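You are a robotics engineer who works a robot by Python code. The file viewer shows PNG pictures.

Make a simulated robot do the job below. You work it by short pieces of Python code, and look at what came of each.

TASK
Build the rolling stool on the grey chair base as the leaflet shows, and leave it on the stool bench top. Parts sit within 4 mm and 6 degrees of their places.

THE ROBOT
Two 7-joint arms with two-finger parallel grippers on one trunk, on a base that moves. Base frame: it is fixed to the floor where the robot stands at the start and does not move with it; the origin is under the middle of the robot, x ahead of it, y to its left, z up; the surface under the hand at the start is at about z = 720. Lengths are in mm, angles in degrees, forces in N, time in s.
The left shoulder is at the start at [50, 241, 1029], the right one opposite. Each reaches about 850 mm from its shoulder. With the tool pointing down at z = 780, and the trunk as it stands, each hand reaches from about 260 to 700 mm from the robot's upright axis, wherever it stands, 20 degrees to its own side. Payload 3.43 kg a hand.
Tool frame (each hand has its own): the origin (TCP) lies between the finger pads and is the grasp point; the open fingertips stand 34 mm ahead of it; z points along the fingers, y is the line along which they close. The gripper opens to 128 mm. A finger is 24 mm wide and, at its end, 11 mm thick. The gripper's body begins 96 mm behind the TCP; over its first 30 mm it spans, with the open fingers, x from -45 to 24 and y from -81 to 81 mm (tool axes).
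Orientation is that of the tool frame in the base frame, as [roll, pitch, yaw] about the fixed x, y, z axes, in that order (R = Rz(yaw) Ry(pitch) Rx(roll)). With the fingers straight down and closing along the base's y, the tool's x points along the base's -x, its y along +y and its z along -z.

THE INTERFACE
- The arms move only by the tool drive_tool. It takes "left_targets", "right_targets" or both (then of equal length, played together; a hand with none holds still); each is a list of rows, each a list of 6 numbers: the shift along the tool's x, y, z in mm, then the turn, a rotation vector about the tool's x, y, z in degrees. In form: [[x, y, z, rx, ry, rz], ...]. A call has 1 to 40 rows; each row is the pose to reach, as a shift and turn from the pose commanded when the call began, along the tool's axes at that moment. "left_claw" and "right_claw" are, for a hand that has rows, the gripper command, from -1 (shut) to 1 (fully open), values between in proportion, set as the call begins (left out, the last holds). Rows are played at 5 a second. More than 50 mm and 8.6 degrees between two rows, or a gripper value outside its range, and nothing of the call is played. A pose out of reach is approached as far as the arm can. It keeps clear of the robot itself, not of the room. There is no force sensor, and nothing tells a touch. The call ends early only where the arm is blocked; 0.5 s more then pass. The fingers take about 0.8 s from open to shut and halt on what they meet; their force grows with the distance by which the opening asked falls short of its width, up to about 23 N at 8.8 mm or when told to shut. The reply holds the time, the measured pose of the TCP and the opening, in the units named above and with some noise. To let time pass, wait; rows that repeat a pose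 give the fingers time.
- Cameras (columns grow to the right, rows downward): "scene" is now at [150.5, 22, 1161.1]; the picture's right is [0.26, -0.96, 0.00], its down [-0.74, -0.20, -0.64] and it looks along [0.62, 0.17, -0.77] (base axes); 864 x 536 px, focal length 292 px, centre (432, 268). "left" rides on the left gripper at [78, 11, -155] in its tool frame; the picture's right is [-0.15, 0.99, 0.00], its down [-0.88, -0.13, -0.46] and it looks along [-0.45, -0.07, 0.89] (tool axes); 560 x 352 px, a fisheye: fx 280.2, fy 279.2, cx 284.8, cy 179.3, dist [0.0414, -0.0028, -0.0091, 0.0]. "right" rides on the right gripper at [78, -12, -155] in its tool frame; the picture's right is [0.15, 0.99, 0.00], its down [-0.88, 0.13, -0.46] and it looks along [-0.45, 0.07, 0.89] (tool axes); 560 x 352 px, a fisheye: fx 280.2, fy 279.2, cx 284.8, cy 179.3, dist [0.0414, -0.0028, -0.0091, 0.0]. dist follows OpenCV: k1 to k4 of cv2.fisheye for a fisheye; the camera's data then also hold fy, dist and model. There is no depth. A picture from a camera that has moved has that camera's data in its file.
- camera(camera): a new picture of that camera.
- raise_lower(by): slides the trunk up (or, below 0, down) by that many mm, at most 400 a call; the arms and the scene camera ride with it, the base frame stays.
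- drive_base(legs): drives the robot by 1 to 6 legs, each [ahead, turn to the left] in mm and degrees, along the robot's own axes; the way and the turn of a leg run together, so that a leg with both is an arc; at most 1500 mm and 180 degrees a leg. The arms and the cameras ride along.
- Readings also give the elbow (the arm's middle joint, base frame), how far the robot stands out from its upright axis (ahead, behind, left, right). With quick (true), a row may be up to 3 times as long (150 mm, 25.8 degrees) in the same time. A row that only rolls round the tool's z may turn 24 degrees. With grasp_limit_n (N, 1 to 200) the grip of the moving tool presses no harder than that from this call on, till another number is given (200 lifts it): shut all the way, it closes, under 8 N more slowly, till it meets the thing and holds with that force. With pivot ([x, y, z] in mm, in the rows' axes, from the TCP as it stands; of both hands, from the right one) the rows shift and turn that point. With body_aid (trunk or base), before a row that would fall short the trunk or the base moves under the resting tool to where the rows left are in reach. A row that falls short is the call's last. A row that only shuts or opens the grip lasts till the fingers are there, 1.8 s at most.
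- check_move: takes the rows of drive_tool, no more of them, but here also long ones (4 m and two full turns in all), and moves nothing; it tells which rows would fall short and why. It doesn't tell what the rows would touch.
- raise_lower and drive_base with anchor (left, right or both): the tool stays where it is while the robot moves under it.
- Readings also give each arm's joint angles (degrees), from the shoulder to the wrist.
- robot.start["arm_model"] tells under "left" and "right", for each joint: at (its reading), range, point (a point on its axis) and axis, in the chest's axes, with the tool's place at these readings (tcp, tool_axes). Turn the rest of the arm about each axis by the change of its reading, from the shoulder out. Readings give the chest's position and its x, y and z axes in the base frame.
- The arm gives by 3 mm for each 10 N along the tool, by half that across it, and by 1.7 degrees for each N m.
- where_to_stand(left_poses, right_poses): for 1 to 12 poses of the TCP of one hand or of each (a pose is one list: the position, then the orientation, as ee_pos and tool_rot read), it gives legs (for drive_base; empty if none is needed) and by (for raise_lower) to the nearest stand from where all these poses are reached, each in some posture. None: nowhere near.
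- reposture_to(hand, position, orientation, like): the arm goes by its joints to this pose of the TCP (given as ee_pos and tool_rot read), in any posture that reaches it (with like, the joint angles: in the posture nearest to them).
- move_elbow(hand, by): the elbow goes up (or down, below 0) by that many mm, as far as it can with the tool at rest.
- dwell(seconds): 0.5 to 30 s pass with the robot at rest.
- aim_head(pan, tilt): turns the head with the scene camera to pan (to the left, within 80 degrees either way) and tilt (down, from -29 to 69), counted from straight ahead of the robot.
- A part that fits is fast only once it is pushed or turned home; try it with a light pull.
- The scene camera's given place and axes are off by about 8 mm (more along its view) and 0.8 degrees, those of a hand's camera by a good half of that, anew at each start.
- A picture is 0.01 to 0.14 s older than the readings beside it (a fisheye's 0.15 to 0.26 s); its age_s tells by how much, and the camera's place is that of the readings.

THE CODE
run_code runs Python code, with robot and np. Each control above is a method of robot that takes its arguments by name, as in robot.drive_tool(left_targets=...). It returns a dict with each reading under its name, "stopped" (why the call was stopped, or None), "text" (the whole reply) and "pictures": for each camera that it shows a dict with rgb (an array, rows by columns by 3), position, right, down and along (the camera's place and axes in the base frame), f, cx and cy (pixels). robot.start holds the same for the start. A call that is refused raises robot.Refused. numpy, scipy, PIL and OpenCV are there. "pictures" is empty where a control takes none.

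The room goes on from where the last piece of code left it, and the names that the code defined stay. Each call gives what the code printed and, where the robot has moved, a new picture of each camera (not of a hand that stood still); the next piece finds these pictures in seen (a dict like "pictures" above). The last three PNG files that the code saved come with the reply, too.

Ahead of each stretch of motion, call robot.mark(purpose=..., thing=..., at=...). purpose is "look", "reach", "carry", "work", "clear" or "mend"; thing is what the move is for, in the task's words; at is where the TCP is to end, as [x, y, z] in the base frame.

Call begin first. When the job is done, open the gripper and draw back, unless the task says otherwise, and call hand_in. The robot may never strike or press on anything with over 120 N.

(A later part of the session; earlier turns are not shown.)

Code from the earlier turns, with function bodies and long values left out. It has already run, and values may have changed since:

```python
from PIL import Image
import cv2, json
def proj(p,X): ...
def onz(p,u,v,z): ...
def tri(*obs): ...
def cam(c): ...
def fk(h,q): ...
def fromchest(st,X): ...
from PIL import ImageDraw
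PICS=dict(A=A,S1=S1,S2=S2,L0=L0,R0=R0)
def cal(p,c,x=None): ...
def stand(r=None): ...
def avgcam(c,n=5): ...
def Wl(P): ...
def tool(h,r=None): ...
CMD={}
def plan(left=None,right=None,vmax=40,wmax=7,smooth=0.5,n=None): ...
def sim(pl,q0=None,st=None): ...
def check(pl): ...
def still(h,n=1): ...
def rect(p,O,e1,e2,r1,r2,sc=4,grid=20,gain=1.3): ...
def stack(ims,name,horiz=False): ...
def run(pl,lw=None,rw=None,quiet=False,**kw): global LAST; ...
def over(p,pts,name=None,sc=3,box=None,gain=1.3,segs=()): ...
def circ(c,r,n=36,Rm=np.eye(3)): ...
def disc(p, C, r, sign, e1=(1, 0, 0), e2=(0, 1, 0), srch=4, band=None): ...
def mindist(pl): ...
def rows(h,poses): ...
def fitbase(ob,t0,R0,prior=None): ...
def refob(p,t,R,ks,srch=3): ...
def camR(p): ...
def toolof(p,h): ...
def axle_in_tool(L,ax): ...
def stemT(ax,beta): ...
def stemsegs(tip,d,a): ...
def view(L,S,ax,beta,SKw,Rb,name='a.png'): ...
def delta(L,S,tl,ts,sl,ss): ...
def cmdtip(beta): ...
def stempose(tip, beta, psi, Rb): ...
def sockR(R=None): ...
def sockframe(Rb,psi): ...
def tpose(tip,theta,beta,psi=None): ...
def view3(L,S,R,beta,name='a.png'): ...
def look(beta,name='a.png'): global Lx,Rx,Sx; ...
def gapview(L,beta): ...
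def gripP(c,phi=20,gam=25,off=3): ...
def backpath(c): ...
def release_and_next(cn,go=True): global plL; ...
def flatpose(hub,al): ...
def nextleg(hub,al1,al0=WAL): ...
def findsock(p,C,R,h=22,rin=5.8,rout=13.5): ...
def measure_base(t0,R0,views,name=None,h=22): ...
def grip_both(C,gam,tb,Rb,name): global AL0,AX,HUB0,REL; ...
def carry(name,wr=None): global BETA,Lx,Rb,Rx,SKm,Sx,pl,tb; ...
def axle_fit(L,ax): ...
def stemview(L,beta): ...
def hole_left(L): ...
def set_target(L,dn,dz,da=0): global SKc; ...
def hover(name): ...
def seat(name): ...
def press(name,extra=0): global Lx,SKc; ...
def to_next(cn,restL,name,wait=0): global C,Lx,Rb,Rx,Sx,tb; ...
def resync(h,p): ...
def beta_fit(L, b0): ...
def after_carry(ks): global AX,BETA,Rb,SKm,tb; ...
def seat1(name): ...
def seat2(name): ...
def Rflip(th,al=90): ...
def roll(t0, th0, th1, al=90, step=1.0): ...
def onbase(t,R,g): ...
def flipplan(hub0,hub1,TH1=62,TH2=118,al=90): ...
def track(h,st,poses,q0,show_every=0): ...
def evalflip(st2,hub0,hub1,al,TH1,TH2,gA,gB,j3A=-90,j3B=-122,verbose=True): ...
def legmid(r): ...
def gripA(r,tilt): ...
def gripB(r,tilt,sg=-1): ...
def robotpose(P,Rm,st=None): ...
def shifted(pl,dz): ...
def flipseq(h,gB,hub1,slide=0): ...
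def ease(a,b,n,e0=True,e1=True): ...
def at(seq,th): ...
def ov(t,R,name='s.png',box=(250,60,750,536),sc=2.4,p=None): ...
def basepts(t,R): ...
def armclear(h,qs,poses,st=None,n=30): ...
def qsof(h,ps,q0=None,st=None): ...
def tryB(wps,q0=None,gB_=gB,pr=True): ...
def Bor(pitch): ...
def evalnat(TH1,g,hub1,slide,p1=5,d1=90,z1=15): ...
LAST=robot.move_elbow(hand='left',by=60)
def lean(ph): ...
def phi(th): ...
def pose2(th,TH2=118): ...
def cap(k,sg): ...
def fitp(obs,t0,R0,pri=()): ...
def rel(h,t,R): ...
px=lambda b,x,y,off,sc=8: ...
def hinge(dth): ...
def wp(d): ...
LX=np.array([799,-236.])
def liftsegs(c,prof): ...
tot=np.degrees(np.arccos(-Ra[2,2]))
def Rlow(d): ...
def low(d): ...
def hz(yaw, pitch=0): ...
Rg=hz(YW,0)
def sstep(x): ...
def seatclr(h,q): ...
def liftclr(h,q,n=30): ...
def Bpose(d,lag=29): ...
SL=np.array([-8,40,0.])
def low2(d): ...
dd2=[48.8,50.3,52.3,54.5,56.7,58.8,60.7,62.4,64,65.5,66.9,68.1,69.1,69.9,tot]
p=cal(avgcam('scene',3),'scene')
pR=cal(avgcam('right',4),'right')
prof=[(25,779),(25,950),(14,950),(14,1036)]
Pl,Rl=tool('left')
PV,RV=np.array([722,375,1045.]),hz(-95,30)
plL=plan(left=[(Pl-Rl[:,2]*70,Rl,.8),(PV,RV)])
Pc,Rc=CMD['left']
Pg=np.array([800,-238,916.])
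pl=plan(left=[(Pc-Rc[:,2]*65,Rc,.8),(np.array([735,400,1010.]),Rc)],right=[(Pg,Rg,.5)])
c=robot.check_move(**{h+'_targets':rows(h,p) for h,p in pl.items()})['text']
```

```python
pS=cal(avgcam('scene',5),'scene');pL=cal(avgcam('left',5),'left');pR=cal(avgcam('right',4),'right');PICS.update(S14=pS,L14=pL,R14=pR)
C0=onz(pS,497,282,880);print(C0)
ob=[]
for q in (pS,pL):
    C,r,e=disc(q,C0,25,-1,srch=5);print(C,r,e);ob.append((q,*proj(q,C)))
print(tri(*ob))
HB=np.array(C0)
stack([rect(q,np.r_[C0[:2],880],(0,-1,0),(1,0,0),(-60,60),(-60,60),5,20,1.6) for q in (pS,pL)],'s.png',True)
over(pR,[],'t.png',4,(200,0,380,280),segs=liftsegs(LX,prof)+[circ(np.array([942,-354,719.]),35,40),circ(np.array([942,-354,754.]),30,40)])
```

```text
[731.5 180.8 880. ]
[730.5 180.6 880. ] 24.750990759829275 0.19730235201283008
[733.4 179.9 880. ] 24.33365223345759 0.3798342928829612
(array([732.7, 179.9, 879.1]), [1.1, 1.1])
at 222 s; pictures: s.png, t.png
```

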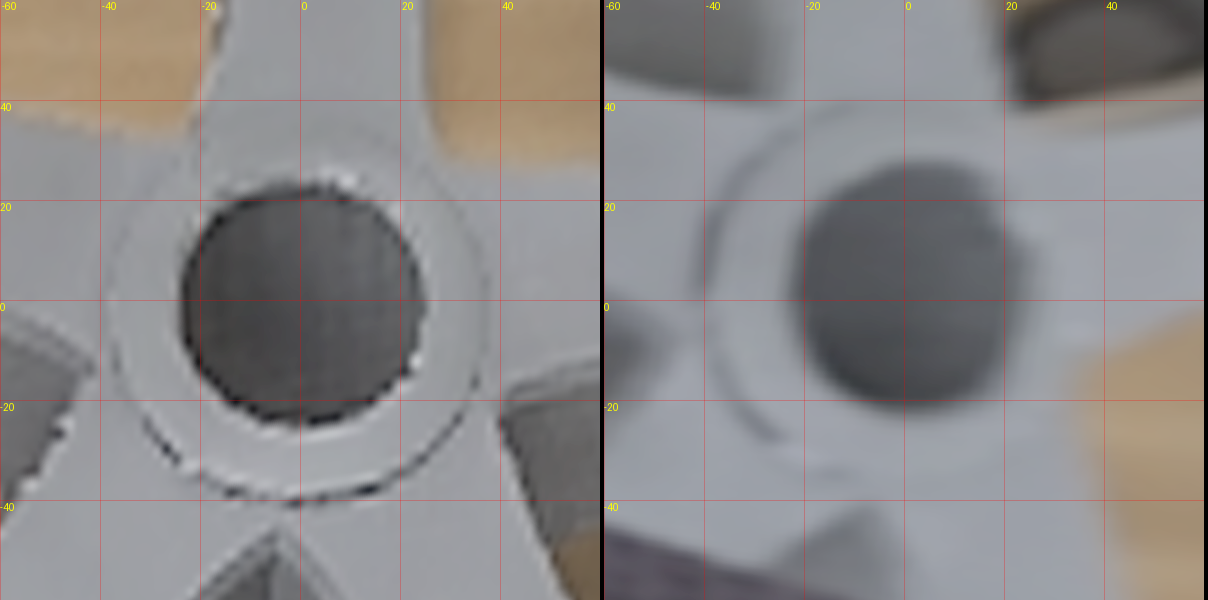

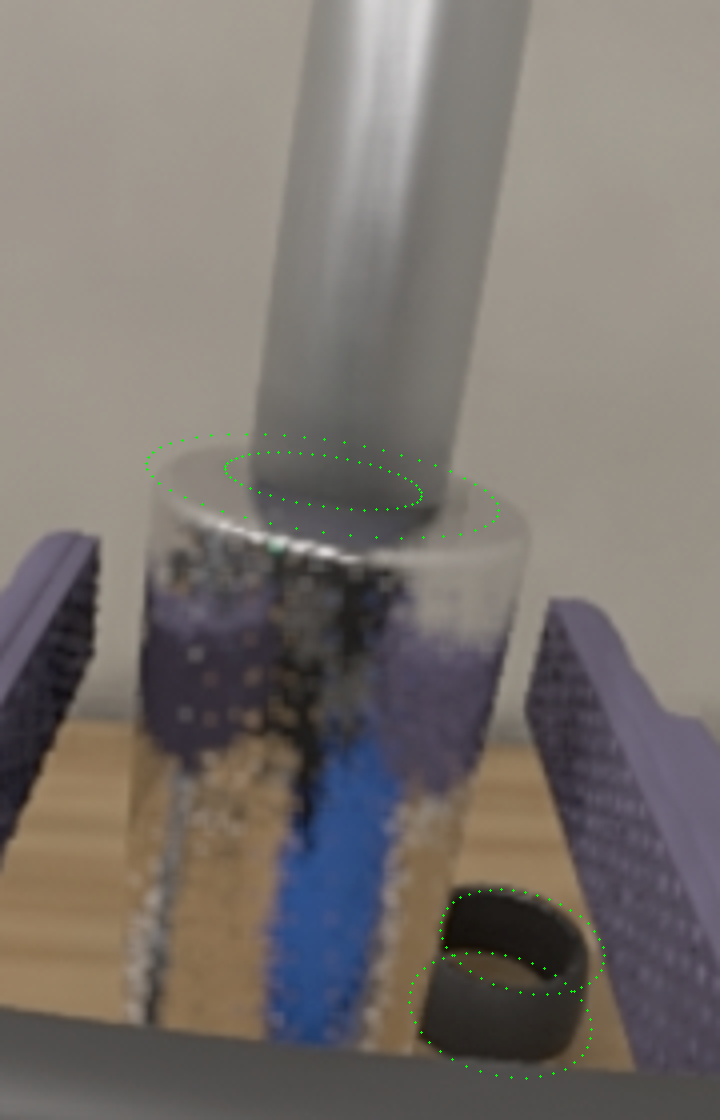

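```python
HB=np.array([732,180.])
for yw in (20,35,50):
    Rp_=hz(yw)
    pl=plan(right=[(Pg+[0,0,80],Rg,.6),(Pg+[-5,40,165],Rg),(np.r_[HB,1103],Rp_)])
    full={'right':pl['right']+[(np.r_[HB,z],Rp_) for z in (1060,1020,990)]};sim(full);check(full)
    qs=qsof('right',full['right']);print(armclear('right',qs,[(np.r_[HB,880],Rflip(180,106))]*len(qs),n=26).min(),fromchest(stand(),fk('right',qs[-1])[2][3]))
```

```text
sim right 21 rows; clr 327 margin 0 err 1.6 q [  1.4   9.1 -28.8 125.7 162.2  35.5  23.4]
 check: right hand would fall short: row 15, 16, 17, 18 (row 15: joint 5 at its end (1 is at the shoulder); short by 42.0 mm and 3.0 degrees; another posture of the arm reaches the last pose; with body_aid the robot looks for a place from which the rows are in reach)
76.0 [293.7 -52.6 847. ]
 sim right 21 rows; clr 360 margin 0 err 0.1 q [ 21.4  40.2 -46.3 123.9 163.4  27.7  58.1]
 check: every row is in reach
82.0 [ 375.1 -200.5  930.2]
 sim right 21 rows; clr 365 margin 1 err 0.1 q [ 34.9  51.3 -56.7 116.9 163.    6.8  73. ]
 check: every row is in reach
82.0 [ 400.9 -242.   990.7]
at 222 s; pictures: scene
```

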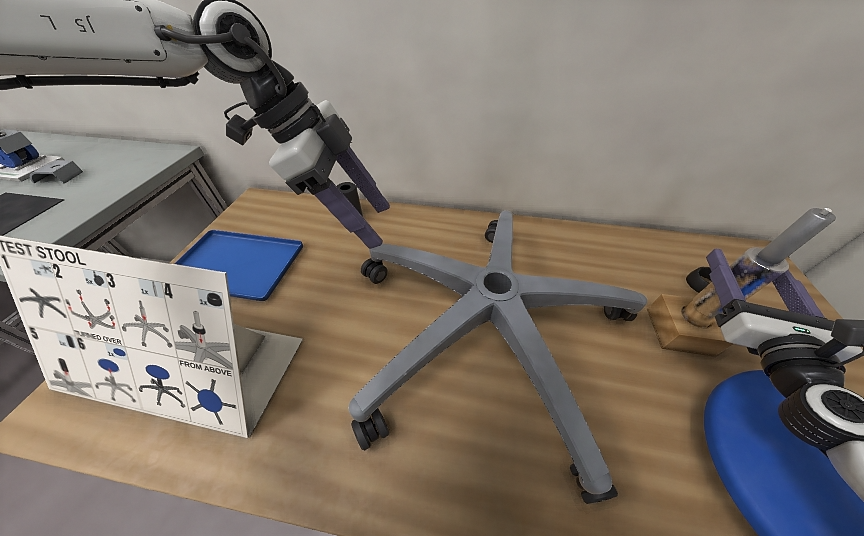

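```python
for yw in (58,68,80):
    Rp_=hz(yw)
    pl=plan(right=[(Pg+[0,0,80],Rg,.6),(Pg+[-5,40,165],hz(5)),(np.r_[HB,1103],Rp_)])
    full={'right':pl['right']+[(np.r_[HB,z],Rp_) for z in (1080,1060,1040,1020,1000,990)]};print(yw);check(full)
    qs=qsof('right',full['right'])
    for q in qs[3::4]+qs[-1:]: print('   ',q.round(),fromchest(stand(),fk('right',q)[2][3]).round())
```

```text
58
 check: every row is in reach
    [ -6.  64.  -7. 107. 143.  28.  99.] [ 280. -292. 1017.]
    [-19.  83.  10. 117. 153.  18. 108.] [ 283. -322. 1115.]
    [ 34.  80. -42. 124. 157.  10. 101.] [ 325. -315. 1106.]
    [ 70.  65. -78. 121. 160.   4. 100.] [ 416. -283. 1108.]
    [ 59.  58. -71. 117. 159.  -0.  93.] [ 430. -263. 1066.]
    [ 40.  53. -59. 111. 159.  -6.  80.] [ 410. -247. 1005.]
    [ 40.  53. -59. 111. 159.  -6.  80.] [ 410. -247. 1005.]
68
 check: every row is in reach
    [ -6.  64.  -7. 107. 143.  28.  99.] [ 280. -292. 1017.]
    [-20.  82.  11. 117. 152.  15. 108.] [ 281. -321. 1112.]
    [ 27.  78. -34. 120. 152.   0. 106.] [ 324. -314. 1096.]
    [ 61.  62. -65. 113. 150. -14. 108.] [ 418. -276. 1084.]
    [ 54.  55. -62. 109. 150. -19. 100.] [ 434. -254. 1049.]
    [ 41.  50. -56. 103. 151. -23.  89.] [ 419. -239. 1002.]
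    [ 41.  50. -56. 103. 151. -23.  89.] [ 419. -239. 1002.]
80
 check: every row is in reach
    [ -6.  64.  -7. 107. 143.  28.  99.] [ 280. -292. 1017.]
    [-20.  81.  12. 116. 152.  13. 107.] [ 279. -321. 1108.]
    [ 18.  76. -21. 115. 150.  -9. 107.] [ 317. -312. 1082.]
    [ 47.  60. -46. 106. 144. -30. 111.] [ 407. -271. 1050.]
    [ 51.  48. -50.  98. 143. -41. 108.] [ 453. -228. 1027.]
    [ 42.  44. -49.  92. 144. -44.  96.] [ 438. -215.  989.]
    [ 41.  44. -49.  91. 144. -45.  94.] [ 436. -212.  985.]
at 222 s; pictures: scene
```

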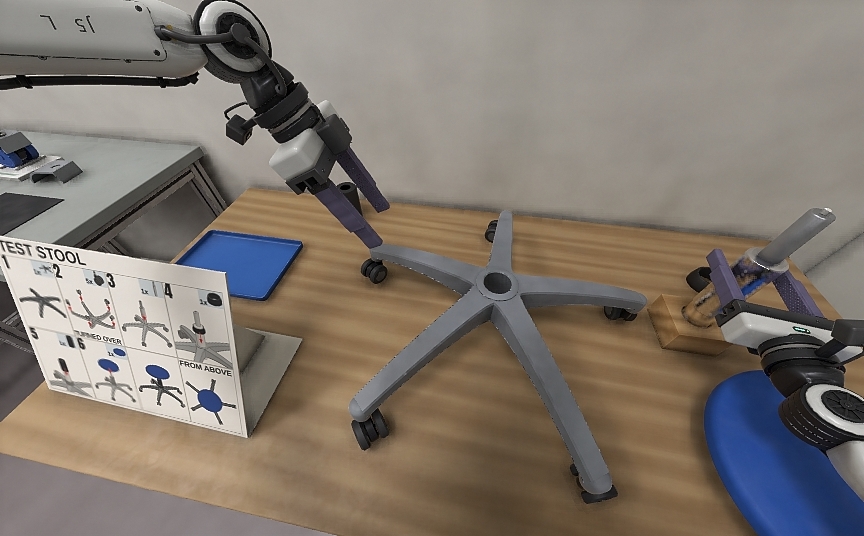

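```python
robot.mark(purpose='carry',thing='gas lift',at=Wl(np.r_[HB,1000]))
run({'right':still('right',1)},rw=0,quiet=True);print(LAST['right_grip_width'],tool('right')[0]);PICS['R15']=cam('right');assert 45<LAST['right_grip_width']<54
run(plan(right=[(Pg+[0,0,95],Rg,.55)]))
pS=cal(avgcam('scene',3),'scene');over(pS,[],'s.png',4,(640,130,864,365))
```

```text
52.9 [ 797.6 -236.2  914.8]
t 225.9 stop None st [211.5 225.9   1.5 125.5] ["right joints allow a turn about the tool's z of: [100.0, -290.0]"]
  left [ 733.7  399.  1009. ] w 74.1 q [ 121   41 -124   90  -48   59  128] el [ 466.  667. 1275.] clr 134
  right [ 799.2 -237.4 1008.3] w 52.9 q [ -7  69  -6 110 148  31  99] el [ 281. -301. 1039.] clr 627
  err right [-0.8  0.6 -2.7] [ 0.1 -0.2 -0.2]
at 226 s; pictures: scene, right, s.png
```

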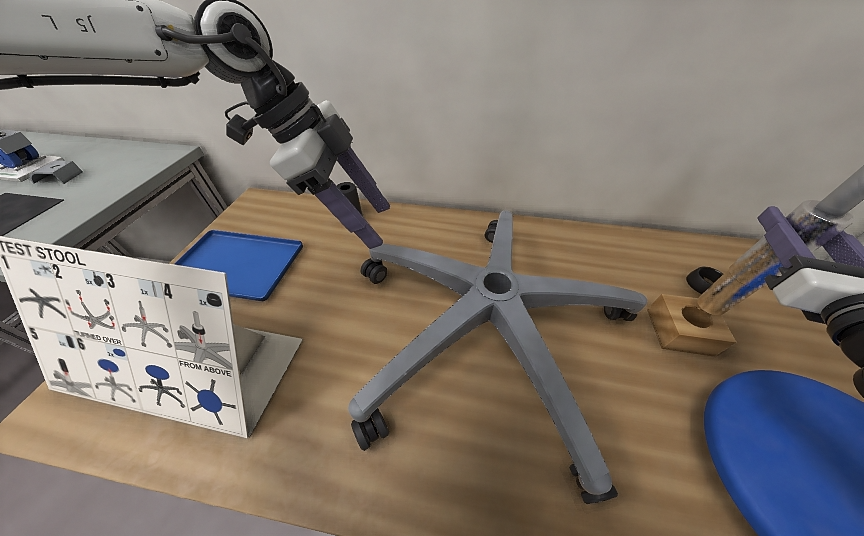

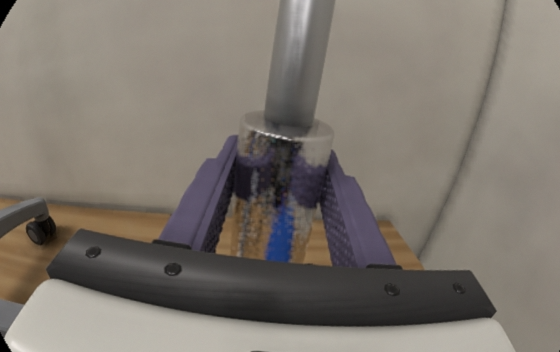

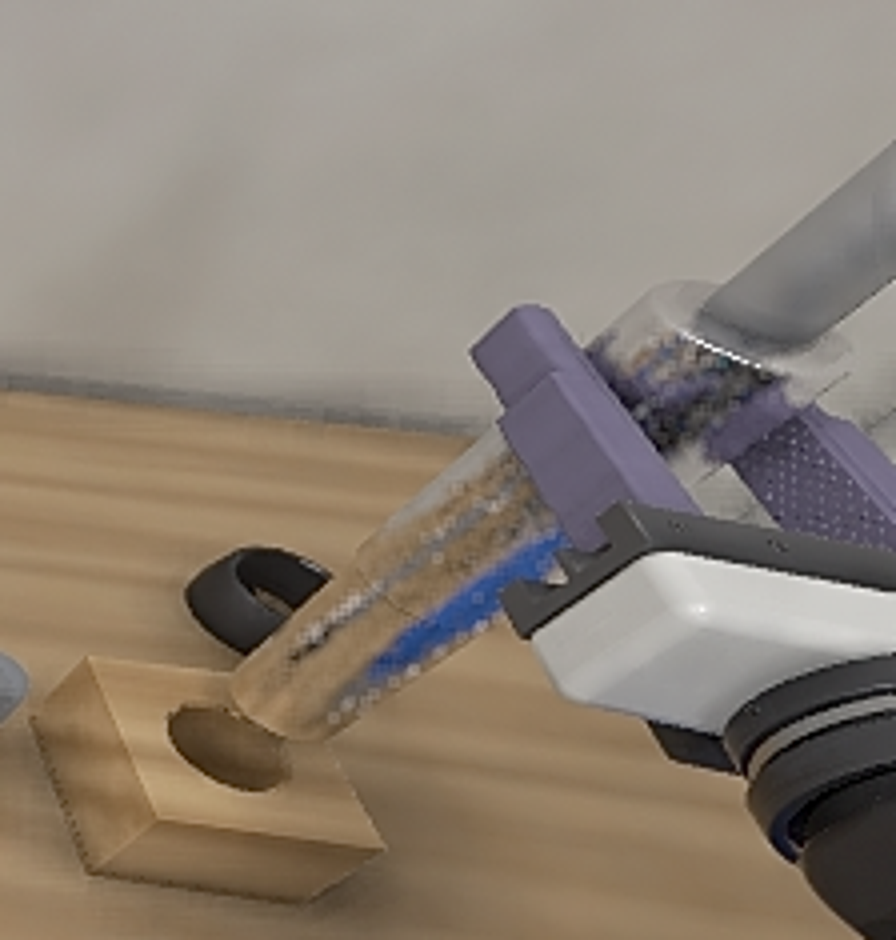

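```python
Pt_,Rt_=tool('right');c=Pt_[:2]+[0,0]
over(pS,[],'s.png',7,(685,220,800,330),segs=[circ(np.r_[c,Pt_[2]-195],23,60),circ(np.r_[c,Pt_[2]-100],26.4,60),circ(np.r_[c,Pt_[2]-85],26.4,60),circ(np.r_[LX,779],27,60)])
```

```text
at 226 s; pictures: s.png
```

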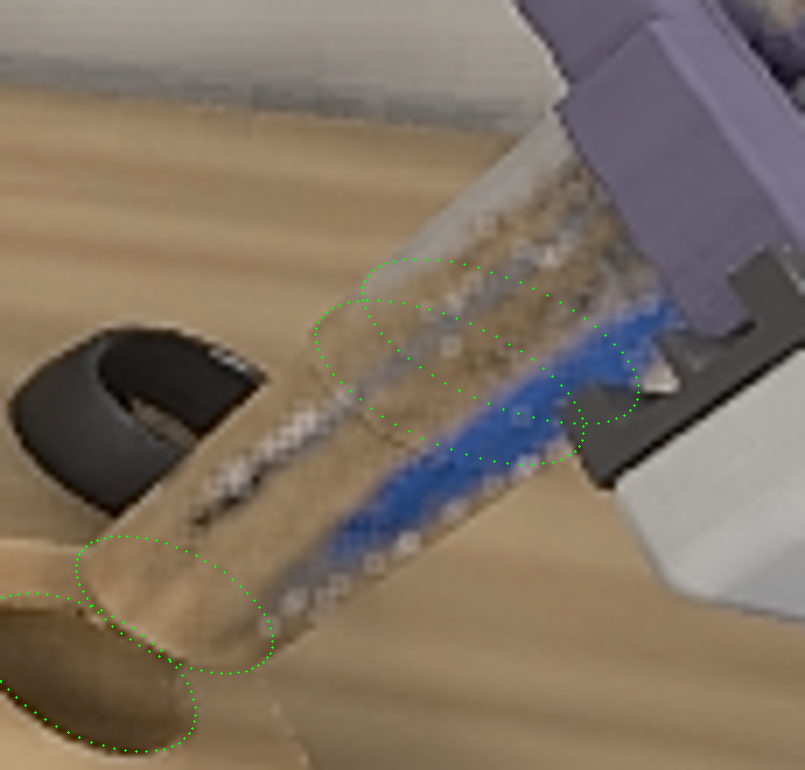

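```python
RH=hz(72)
pl=plan(right=[(Pg+[-5,40,165],hz(5)),(np.r_[HB,1094],RH)],vmax=36);sim(pl)
print([(round(P[1]),round(P[2]-197)) for P,_ in pl['right']])
c=robot.check_move(right_targets=rows('right',pl['right']))['text'];print(c)
```

```text
sim right 16 rows; clr 376 margin 11 err 0.2 q [ 56.9  54.  -58.7 106.4 145.3 -25.9 109.4]
[(-236, 818), (-224, 839), (-206, 868), (-181, 883), (-150, 886), (-116, 887), (-82, 888), (-49, 889), (-15, 890), (19, 891), (52, 893), (84, 894), (118, 895), (152, 896), (176, 897), (180, 897)]
every row is in reach
at 226 s; pictures: scene
```

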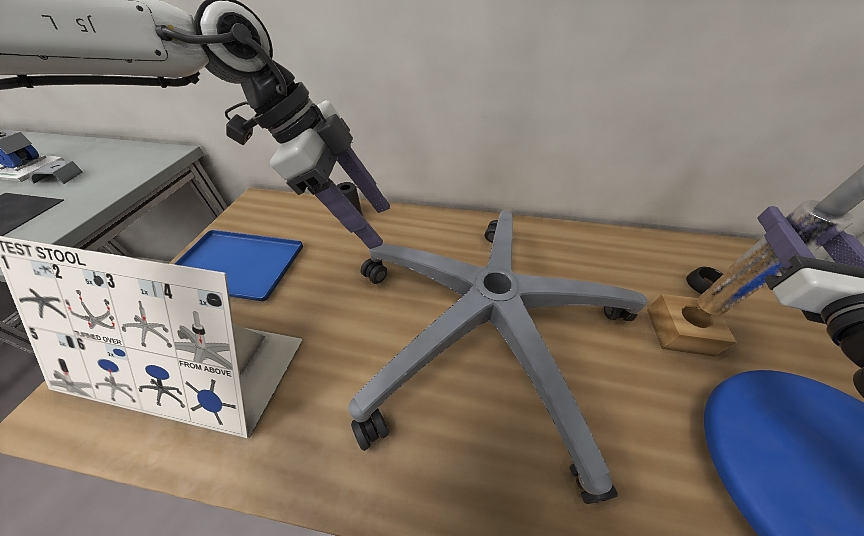

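```python
pl=plan(right=[(Pg+[-5,40,172],hz(5)),(np.r_[HB+[8,-55],1108],hz(63)),(np.r_[HB,1094],RH,.7)],vmax=36);sim(pl)
c=robot.check_move(right_targets=rows('right',pl['right']))['text'];print(c);assert 'every row' in c
run(pl)
pS=cal(avgcam('scene',5),'scene');pL=cal(avgcam('left',5),'left');PICS.update(S16=pS,L16=pL)
Pt_,Rt_=tool('right');sg=[circ(Pt_-Rt_[:,0]*195,23,60),circ(Pt_-Rt_[:,0]*103,26.4,60),circ(np.r_[HB,879.5],25,60)]
stack([over(pS,[],None,7,(465,180,545,310),segs=sg),over(pL,[],None,9,(250,170,320,260),segs=sg)],'s.png',True)
```

```text
sim right 17 rows; clr 376 margin 10 err 0.2 q [ 57.3  54.2 -59.3 106.4 146.  -25.8 108.8]
every row is in reach
t 229.7 stop None st [211.5 225.9   1.5 124.4] ["right joints allow a turn about the tool's z of: [70.0, -310.0]"]
  left [ 733.6  399.4 1008.9] w 74.1 q [ 122   41 -124   90  -48   60  128] el [ 466.  667. 1275.] clr 134
  right [ 730.5  180.7 1094.4] w 52.9 q [ 47  50 -45 107 129 -30 122] el [ 437. -236. 1018.] clr 376
  err right [-1.5  0.7  0.4] [ 0.1 -0.2 -0.5]
at 230 s; pictures: scene, right, s.png
```

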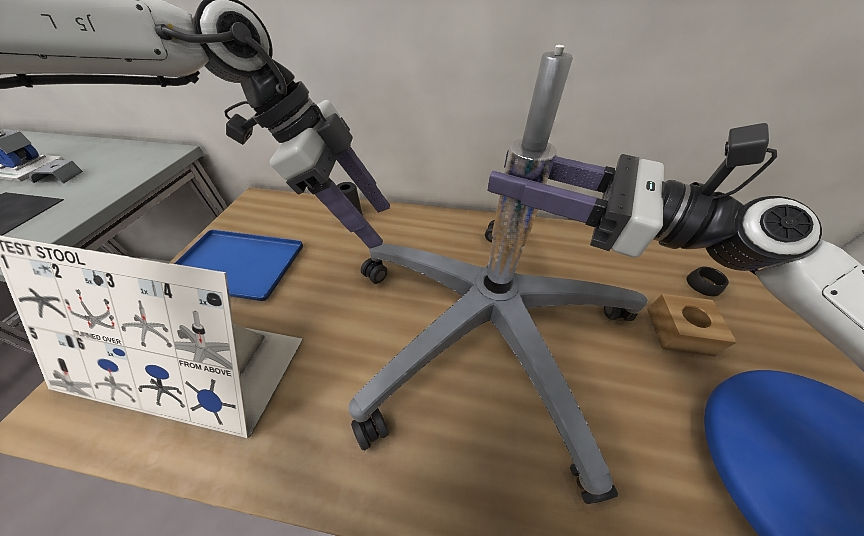

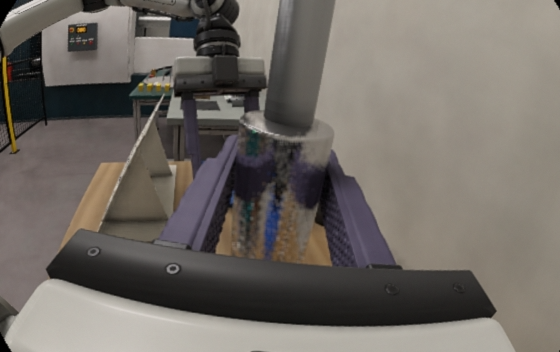

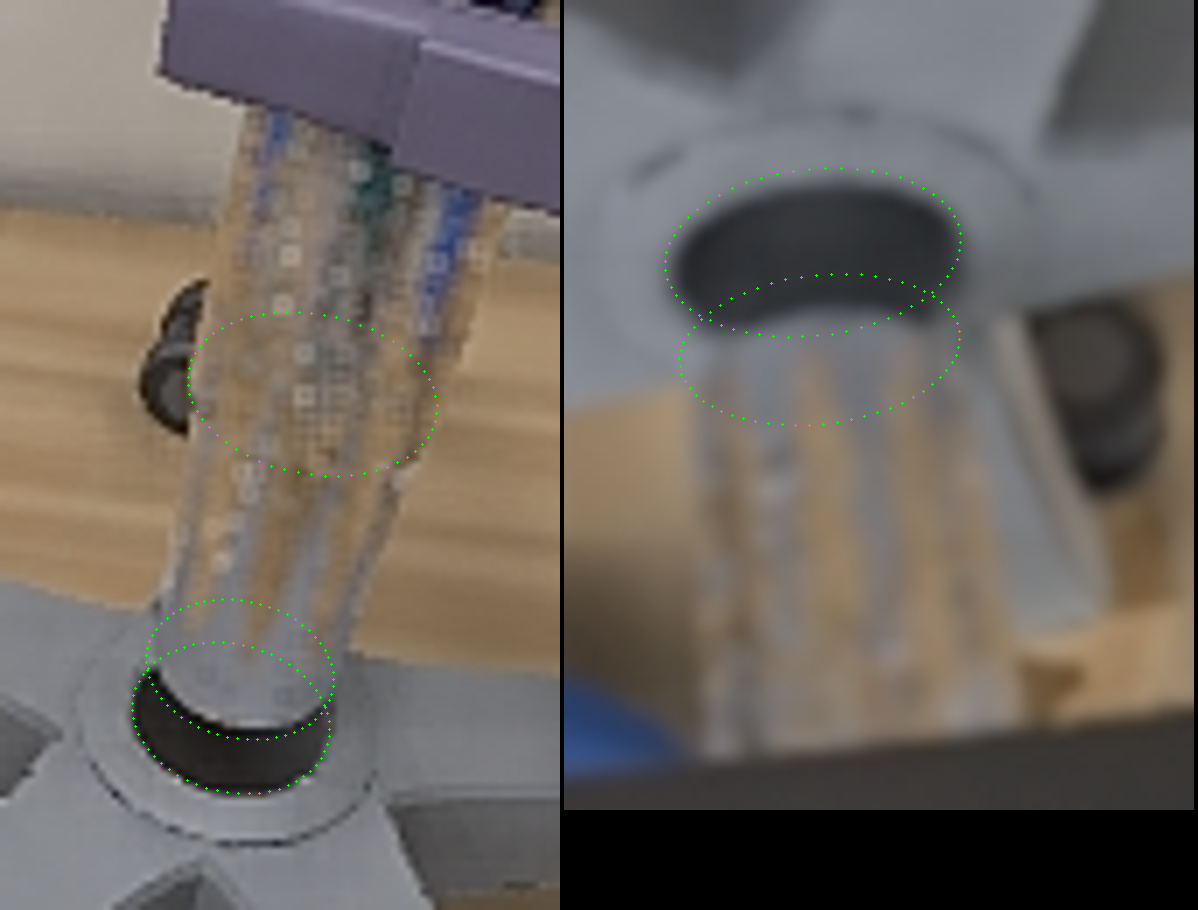

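```python
def vplane(p,c):
    d=np.r_[c,0]-p['position'];d[2]=0;d/=np.linalg.norm(d);return np.array([d[1],-d[0],0]),d
def vrect(p,c,zr,hw=45,sc=5):
    e1,_=vplane(p,c);a=np.arange(-hw,hw,1/sc);b=np.arange(zr[1],zr[0],-1/sc);aa,bb=np.meshgrid(a,b)
    X=np.r_[c,0]+aa[...,None]*e1+bb[...,None]*np.array([0,0,1.]);uv=proj(p,X.reshape(-1,3)).reshape(*aa.shape,2).astype(np.float32)
    return cv2.remap(p['rgb'].astype(np.float32),uv[...,0],uv[...,1],cv2.INTER_CUBIC),a,b
def vshow(im,a,b,lines,sc=5,gain=1.0):
    I=Image.fromarray((255*(np.clip(im,0,255)/255.)**(1/gain)).astype(np.uint8));d=ImageDraw.Draw(I,'RGBA')
    for x in lines: d.line([(x-a[0])*sc,0,(x-a[0])*sc,I.height],fill=(255,0,0,110))
    for z in np.arange(np.ceil(b[-1]/20)*20,b[0],20): y=(b[0]-z)*sc;d.line([0,y,12,y],fill=(255,255,0));d.text((14,y-5),'%d'%z,fill=(255,255,0))
    return I
ims=[]
for new,old in ((pS,PICS['S14']),(pL,PICS['L14'])):
    C,r,e=disc(old,np.r_[HB,879.5],25,-1,srch=4)
    o=dict(new);o['rgb']=old['rgb']
    A_,a,b=vrect(new,C[:2],(840,1010));B_,_,_=vrect(o,C[:2],(840,1010));print(C,vplane(new,C[:2])[0])
    ims+=[vshow(A_,a,b,[-25,0,25]),vshow(np.abs(A_-B_)*5,a,b,[-25,0,25])]
stack(ims,'s.png',True)
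```

```text
[731.  180.5 879.5] [-0.2 -1.   0. ]
[733.6 179.1 879.5] [-1. -0.  0.]
at 230 s; pictures: s.png
```

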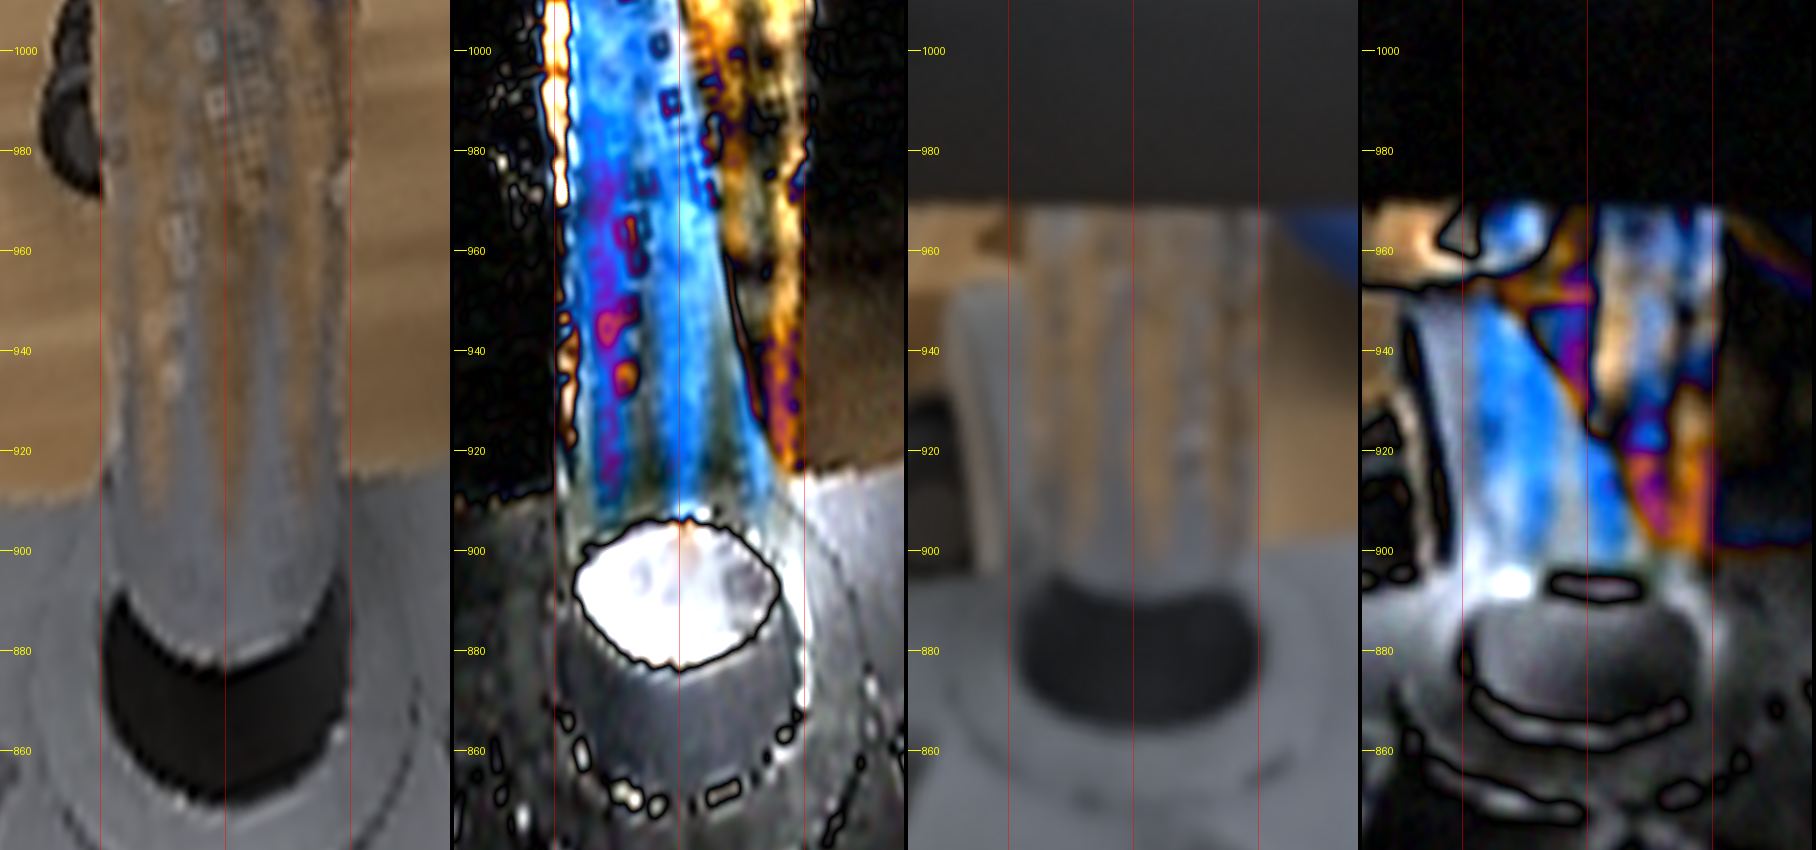

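```python
HC=HB+[1,0.1]
robot.mark(purpose='carry',thing='gas lift',at=Wl(np.r_[HC,983]))
run({'right':[(np.r_[HC,z],RH) for z in (1090,1083,1075,1066,1055,1042,1029,1017,1007,1000,997)]})
pS=cal(avgcam('scene',3),'scene');pL=cal(avgcam('left',3),'left')
def vv(ps,c,zr,lines=(-25,0,25),hw=50,sc=5,name='s.png',gain=1.2): stack([vshow(*vrect(p,c,zr,hw,sc),lines,sc,gain) for p in ps],name,True)
vv((pS,pL),HB,(830,1000))
```

```text
t 232.3 stop None st [211.5 225.9   1.5 124.4] ["right joints allow a turn about the tool's z of: [90.0, -290.0]"]
  left [ 733.6  399.5 1008.9] w 74.1 q [ 122   41 -124   90  -48   60  128] el [ 466.  667. 1275.] clr 134
  right [732.8 181.9 996.2] w 52.9 q [ 32  44 -40 100 131 -35 104] el [ 413. -213.  962.] clr 363
  err right [-0.2  1.8 -0.8] [ 0.1 -0.2 -0.3]
at 232 s; pictures: scene, right, s.png
```

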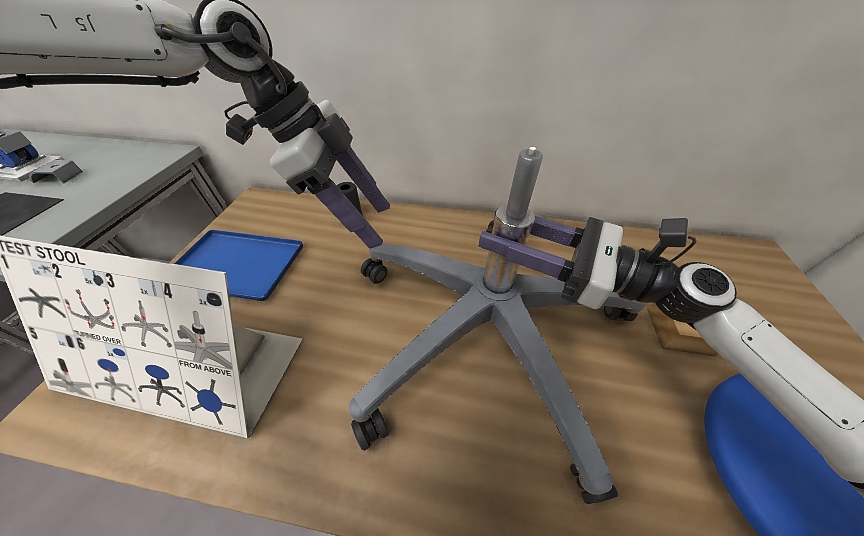

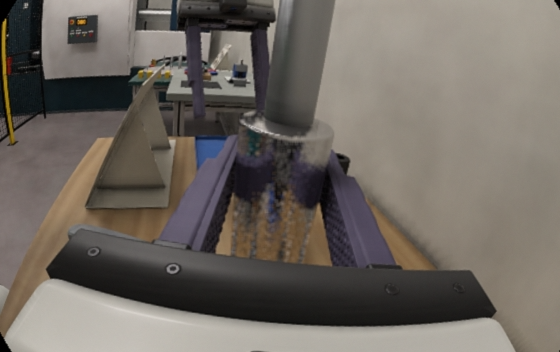

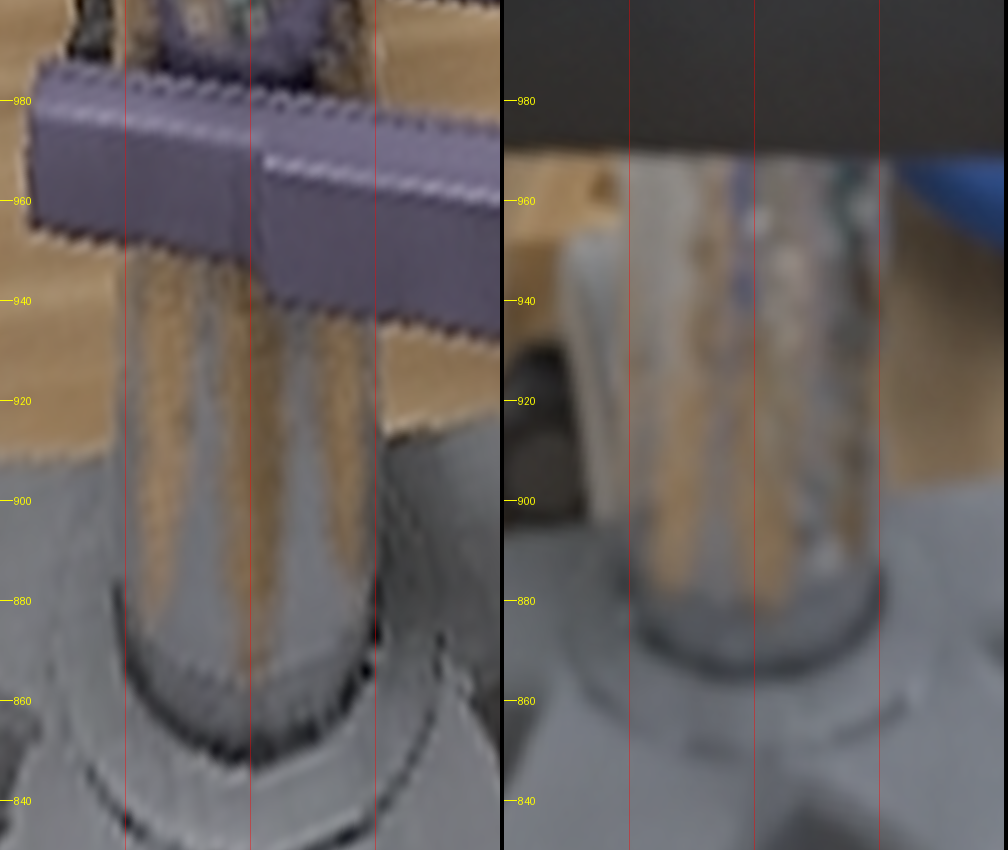

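```python
robot.mark(purpose='work',thing='gas lift (press it home)',at=Wl(np.r_[HC,983]))
run({'right':[(np.r_[HC,z],RH) for z in (993,988,984,981,978,977)]})
pS=cal(avgcam('scene',3),'scene');pL=cal(avgcam('left',3),'left');vv((pS,pL),HB,(830,1000))
def shift(a,b,box): 
    f=lambda x:x['rgb'].astype(np.float32).mean(2)[box[1]:box[3],box[0]:box[2]];return np.round(cv2.phaseCorrelate(f(a),f(b),cv2.createHanningWindow((box[2]-box[0],box[3]-box[1]),cv2.CV_32F))[0],2)
print('slip px',shift(PICS['R15'],cam('right'),(240,95,335,150)))
```

```text
t 233.6 stop None st [211.5 225.9   1.5 126.3] ["right joints allow a turn about the tool's z of: [90.0, -280.0]"]
  left [ 732.7  399.2 1009.2] w 74.1 q [ 121   41 -124   90  -48   59  128] el [ 463.  663. 1271.] clr 134
  right [731.3 181.  982.1] w 52.9 q [ 31  42 -40  99 132 -35 101] el [ 408. -208.  964.] clr 362
  err right [-1.7  0.9  5.1] [ 0.1 -0.3 -0.2]
slip px [-17.6  -7.5]
at 234 s; pictures: scene, right, s.png
```

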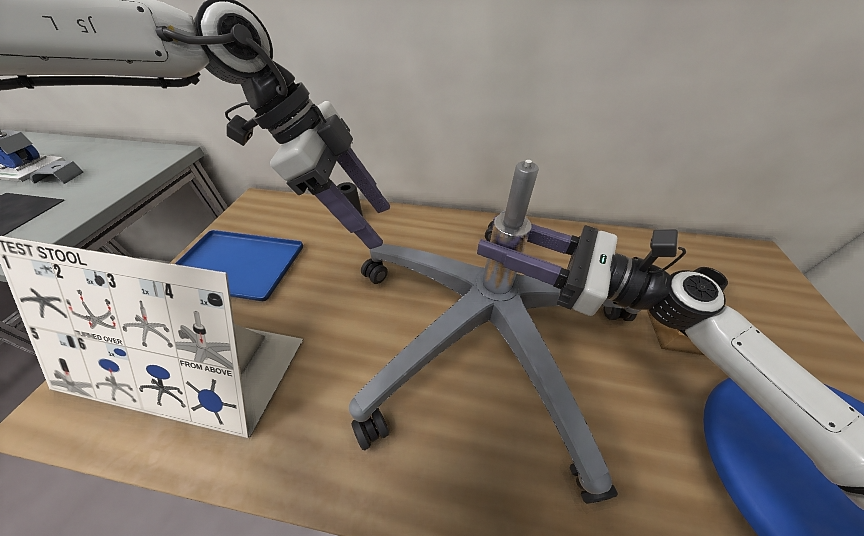

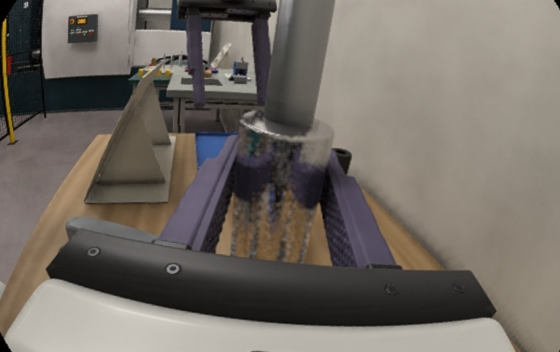

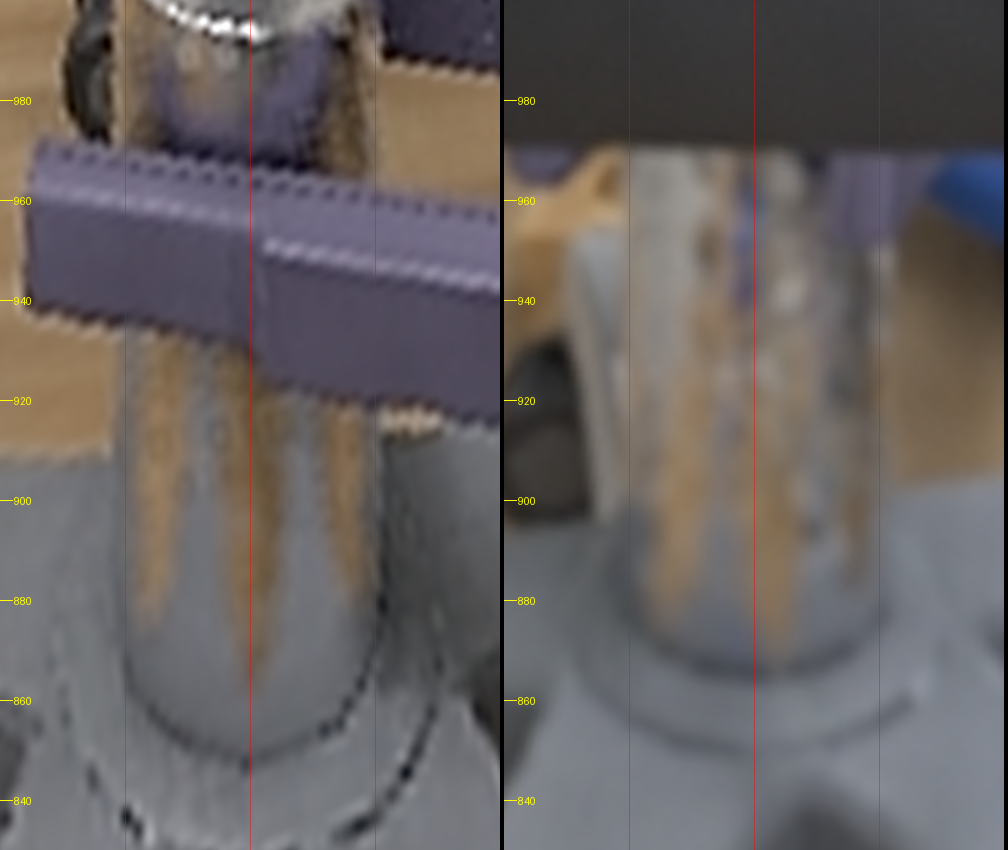

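```python
PICS['S17']=pS;PICS['L17']=pL
robot.mark(purpose='work',thing='gas lift (light pull)',at=Wl(np.r_[HC,989]))
run({'right':[(np.r_[HC,z],RH) for z in (981,986,989,990)]})
pS=cal(avgcam('scene',3),'scene');pL=cal(avgcam('left',3),'left');vv((pS,pL),HB,(830,1000))
print('casters',[shift(PICS['S17'],pS,b) for b in [(345,390,400,455),(560,455,625,510),(355,240,400,290)]],'ref',shift(PICS['S17'],pS,(150,290,240,400)))
```

```text
t 234.8 stop None st [211.5 225.9   1.5 126.1] ["right joints allow a turn about the tool's z of: [90.0, -290.0]"]
  left [ 733.7  400.5 1009. ] w 74.1 q [ 121   41 -124   90  -48   59  128] el [ 463.  663. 1271.] clr 134
  right [733.3 181.6 989. ] w 52.9 q [ 32  43 -40 100 132 -35 102] el [ 408. -212.  962.] clr 362
  err right [ 0.3  1.5 -1. ] [ 0.1 -0.3 -0.3]
casters [array([-0.1,  0.3]), array([0.5, 0.4]), array([0.6, 0. ])] ref [-0.8  0. ]
at 235 s; pictures: scene, right, s.png
```

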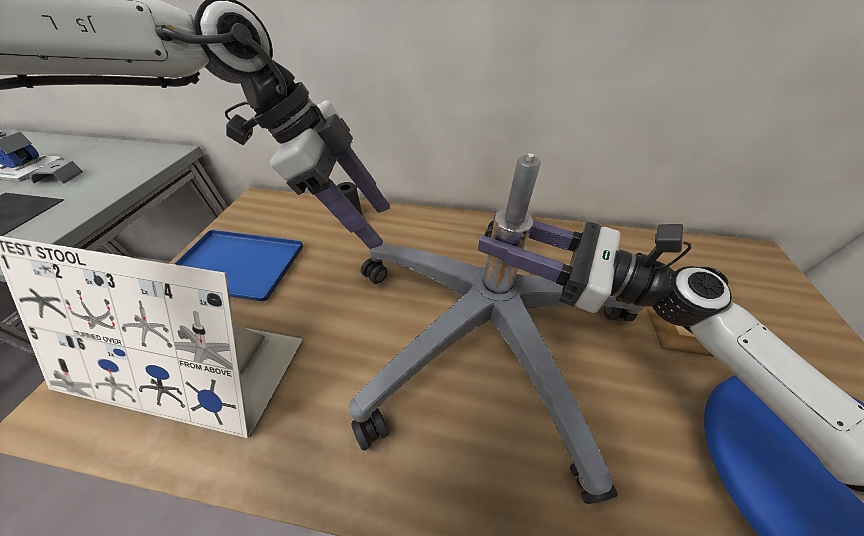

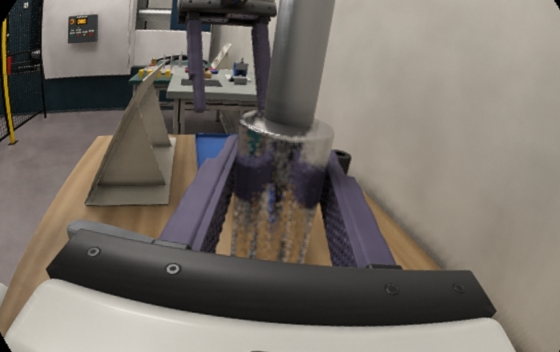

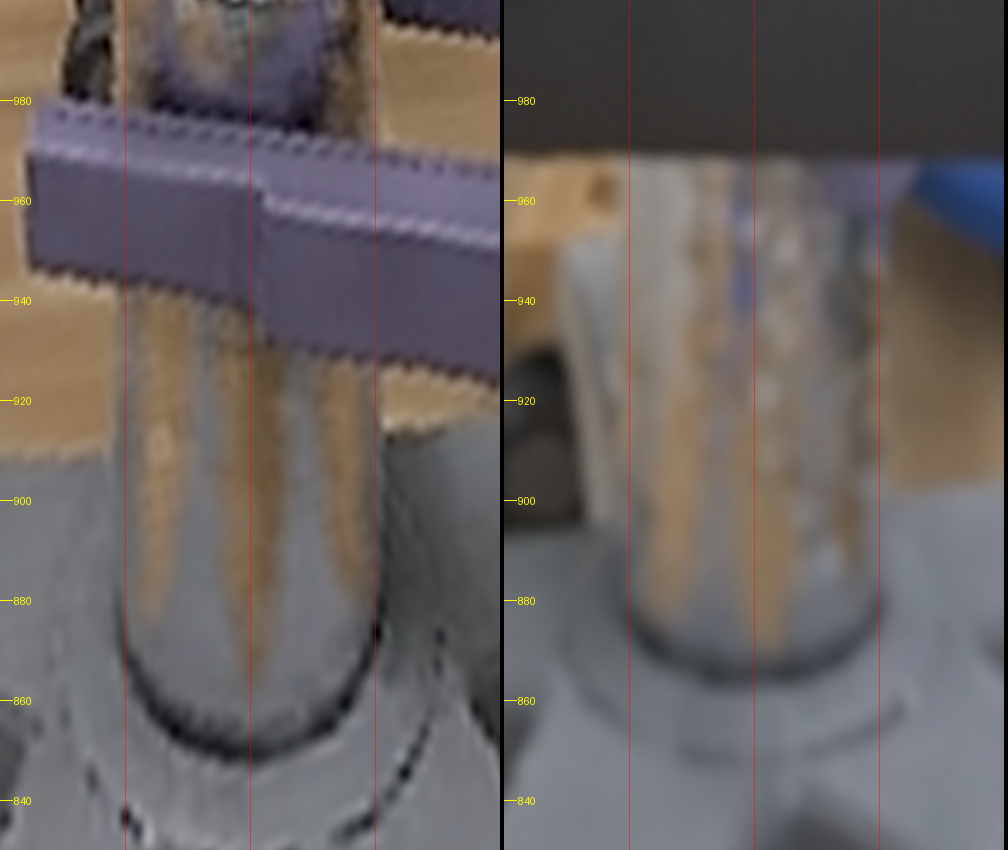

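```python
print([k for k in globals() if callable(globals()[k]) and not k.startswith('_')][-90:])
robot.mark(purpose='mend',thing='gas lift (lift it clear)',at=Wl(np.r_[HC,1086]))
run({'right':[(np.r_[HC,z],RH) for z in (996,1010,1030,1052,1070,1081,1085)]})
pS=cal(avgcam('scene',3),'scene');pL=cal(avgcam('left',3),'left');vv((pS,pL),HB,(830,1000))
```

```text
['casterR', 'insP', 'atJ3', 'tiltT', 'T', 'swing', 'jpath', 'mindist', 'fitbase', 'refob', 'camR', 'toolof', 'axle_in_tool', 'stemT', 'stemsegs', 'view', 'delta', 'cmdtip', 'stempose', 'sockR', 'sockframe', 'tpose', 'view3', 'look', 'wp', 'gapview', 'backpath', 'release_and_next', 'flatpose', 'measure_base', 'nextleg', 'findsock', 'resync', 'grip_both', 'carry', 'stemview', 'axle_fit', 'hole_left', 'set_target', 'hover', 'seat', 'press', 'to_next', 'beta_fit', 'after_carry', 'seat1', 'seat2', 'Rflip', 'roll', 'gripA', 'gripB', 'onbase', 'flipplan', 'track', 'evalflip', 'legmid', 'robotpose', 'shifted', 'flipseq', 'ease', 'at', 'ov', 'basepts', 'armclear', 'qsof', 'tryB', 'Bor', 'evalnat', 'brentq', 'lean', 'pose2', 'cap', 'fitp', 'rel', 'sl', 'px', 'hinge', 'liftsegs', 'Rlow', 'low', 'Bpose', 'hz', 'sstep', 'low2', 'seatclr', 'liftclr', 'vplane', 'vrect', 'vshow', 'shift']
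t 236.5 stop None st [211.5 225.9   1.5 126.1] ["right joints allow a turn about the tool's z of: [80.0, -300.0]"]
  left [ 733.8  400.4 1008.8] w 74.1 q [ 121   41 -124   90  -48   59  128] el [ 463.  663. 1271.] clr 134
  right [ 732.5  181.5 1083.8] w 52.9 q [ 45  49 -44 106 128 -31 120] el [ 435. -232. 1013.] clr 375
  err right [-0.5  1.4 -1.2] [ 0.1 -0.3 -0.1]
at 237 s; pictures: scene, right, s.png
```

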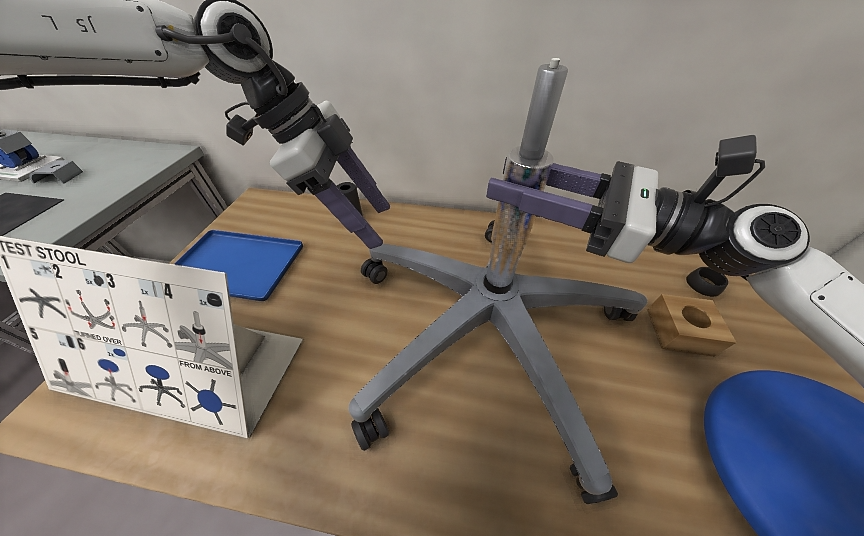

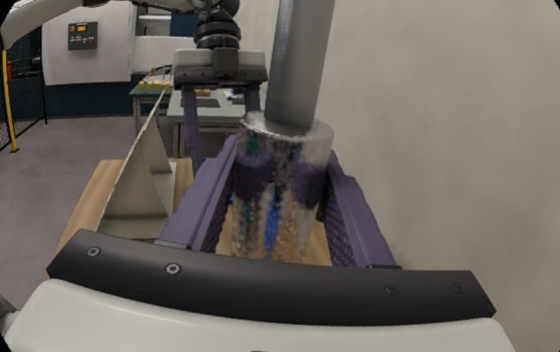

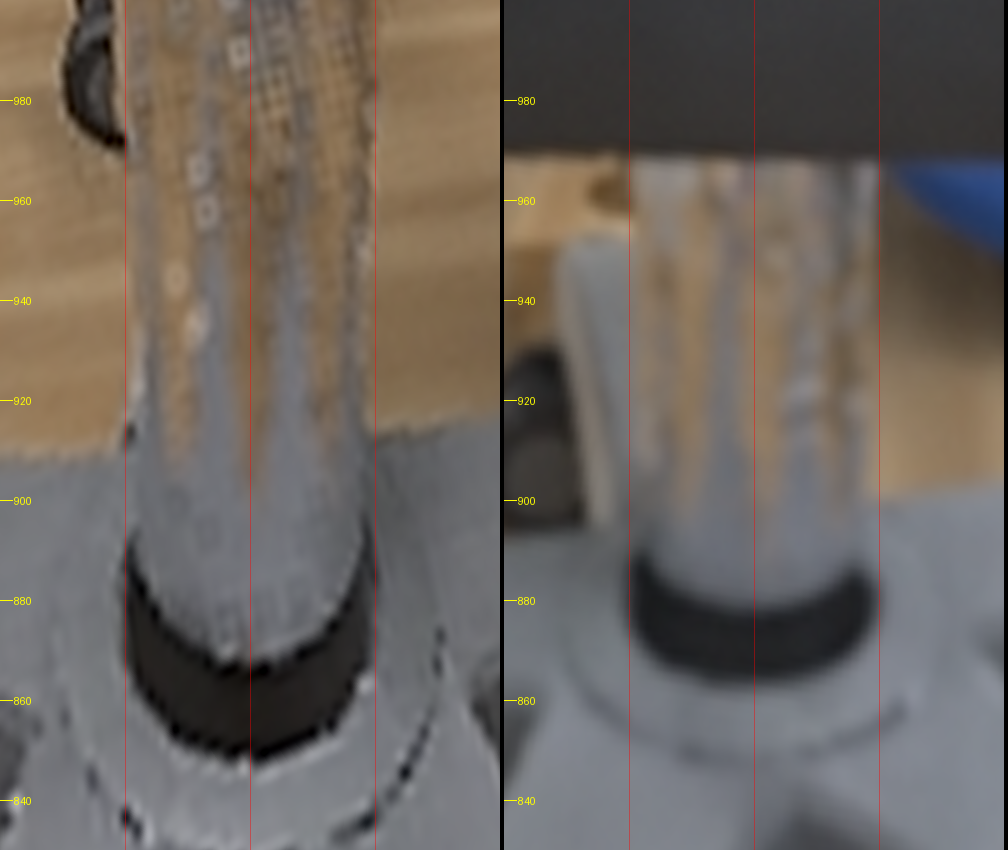

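```python
pS=cal(avgcam('scene',3),'scene');over(pS,[],'s.png',8,(465,190,545,305),gain=1.4)
```

```text
at 237 s; pictures: s.png
```

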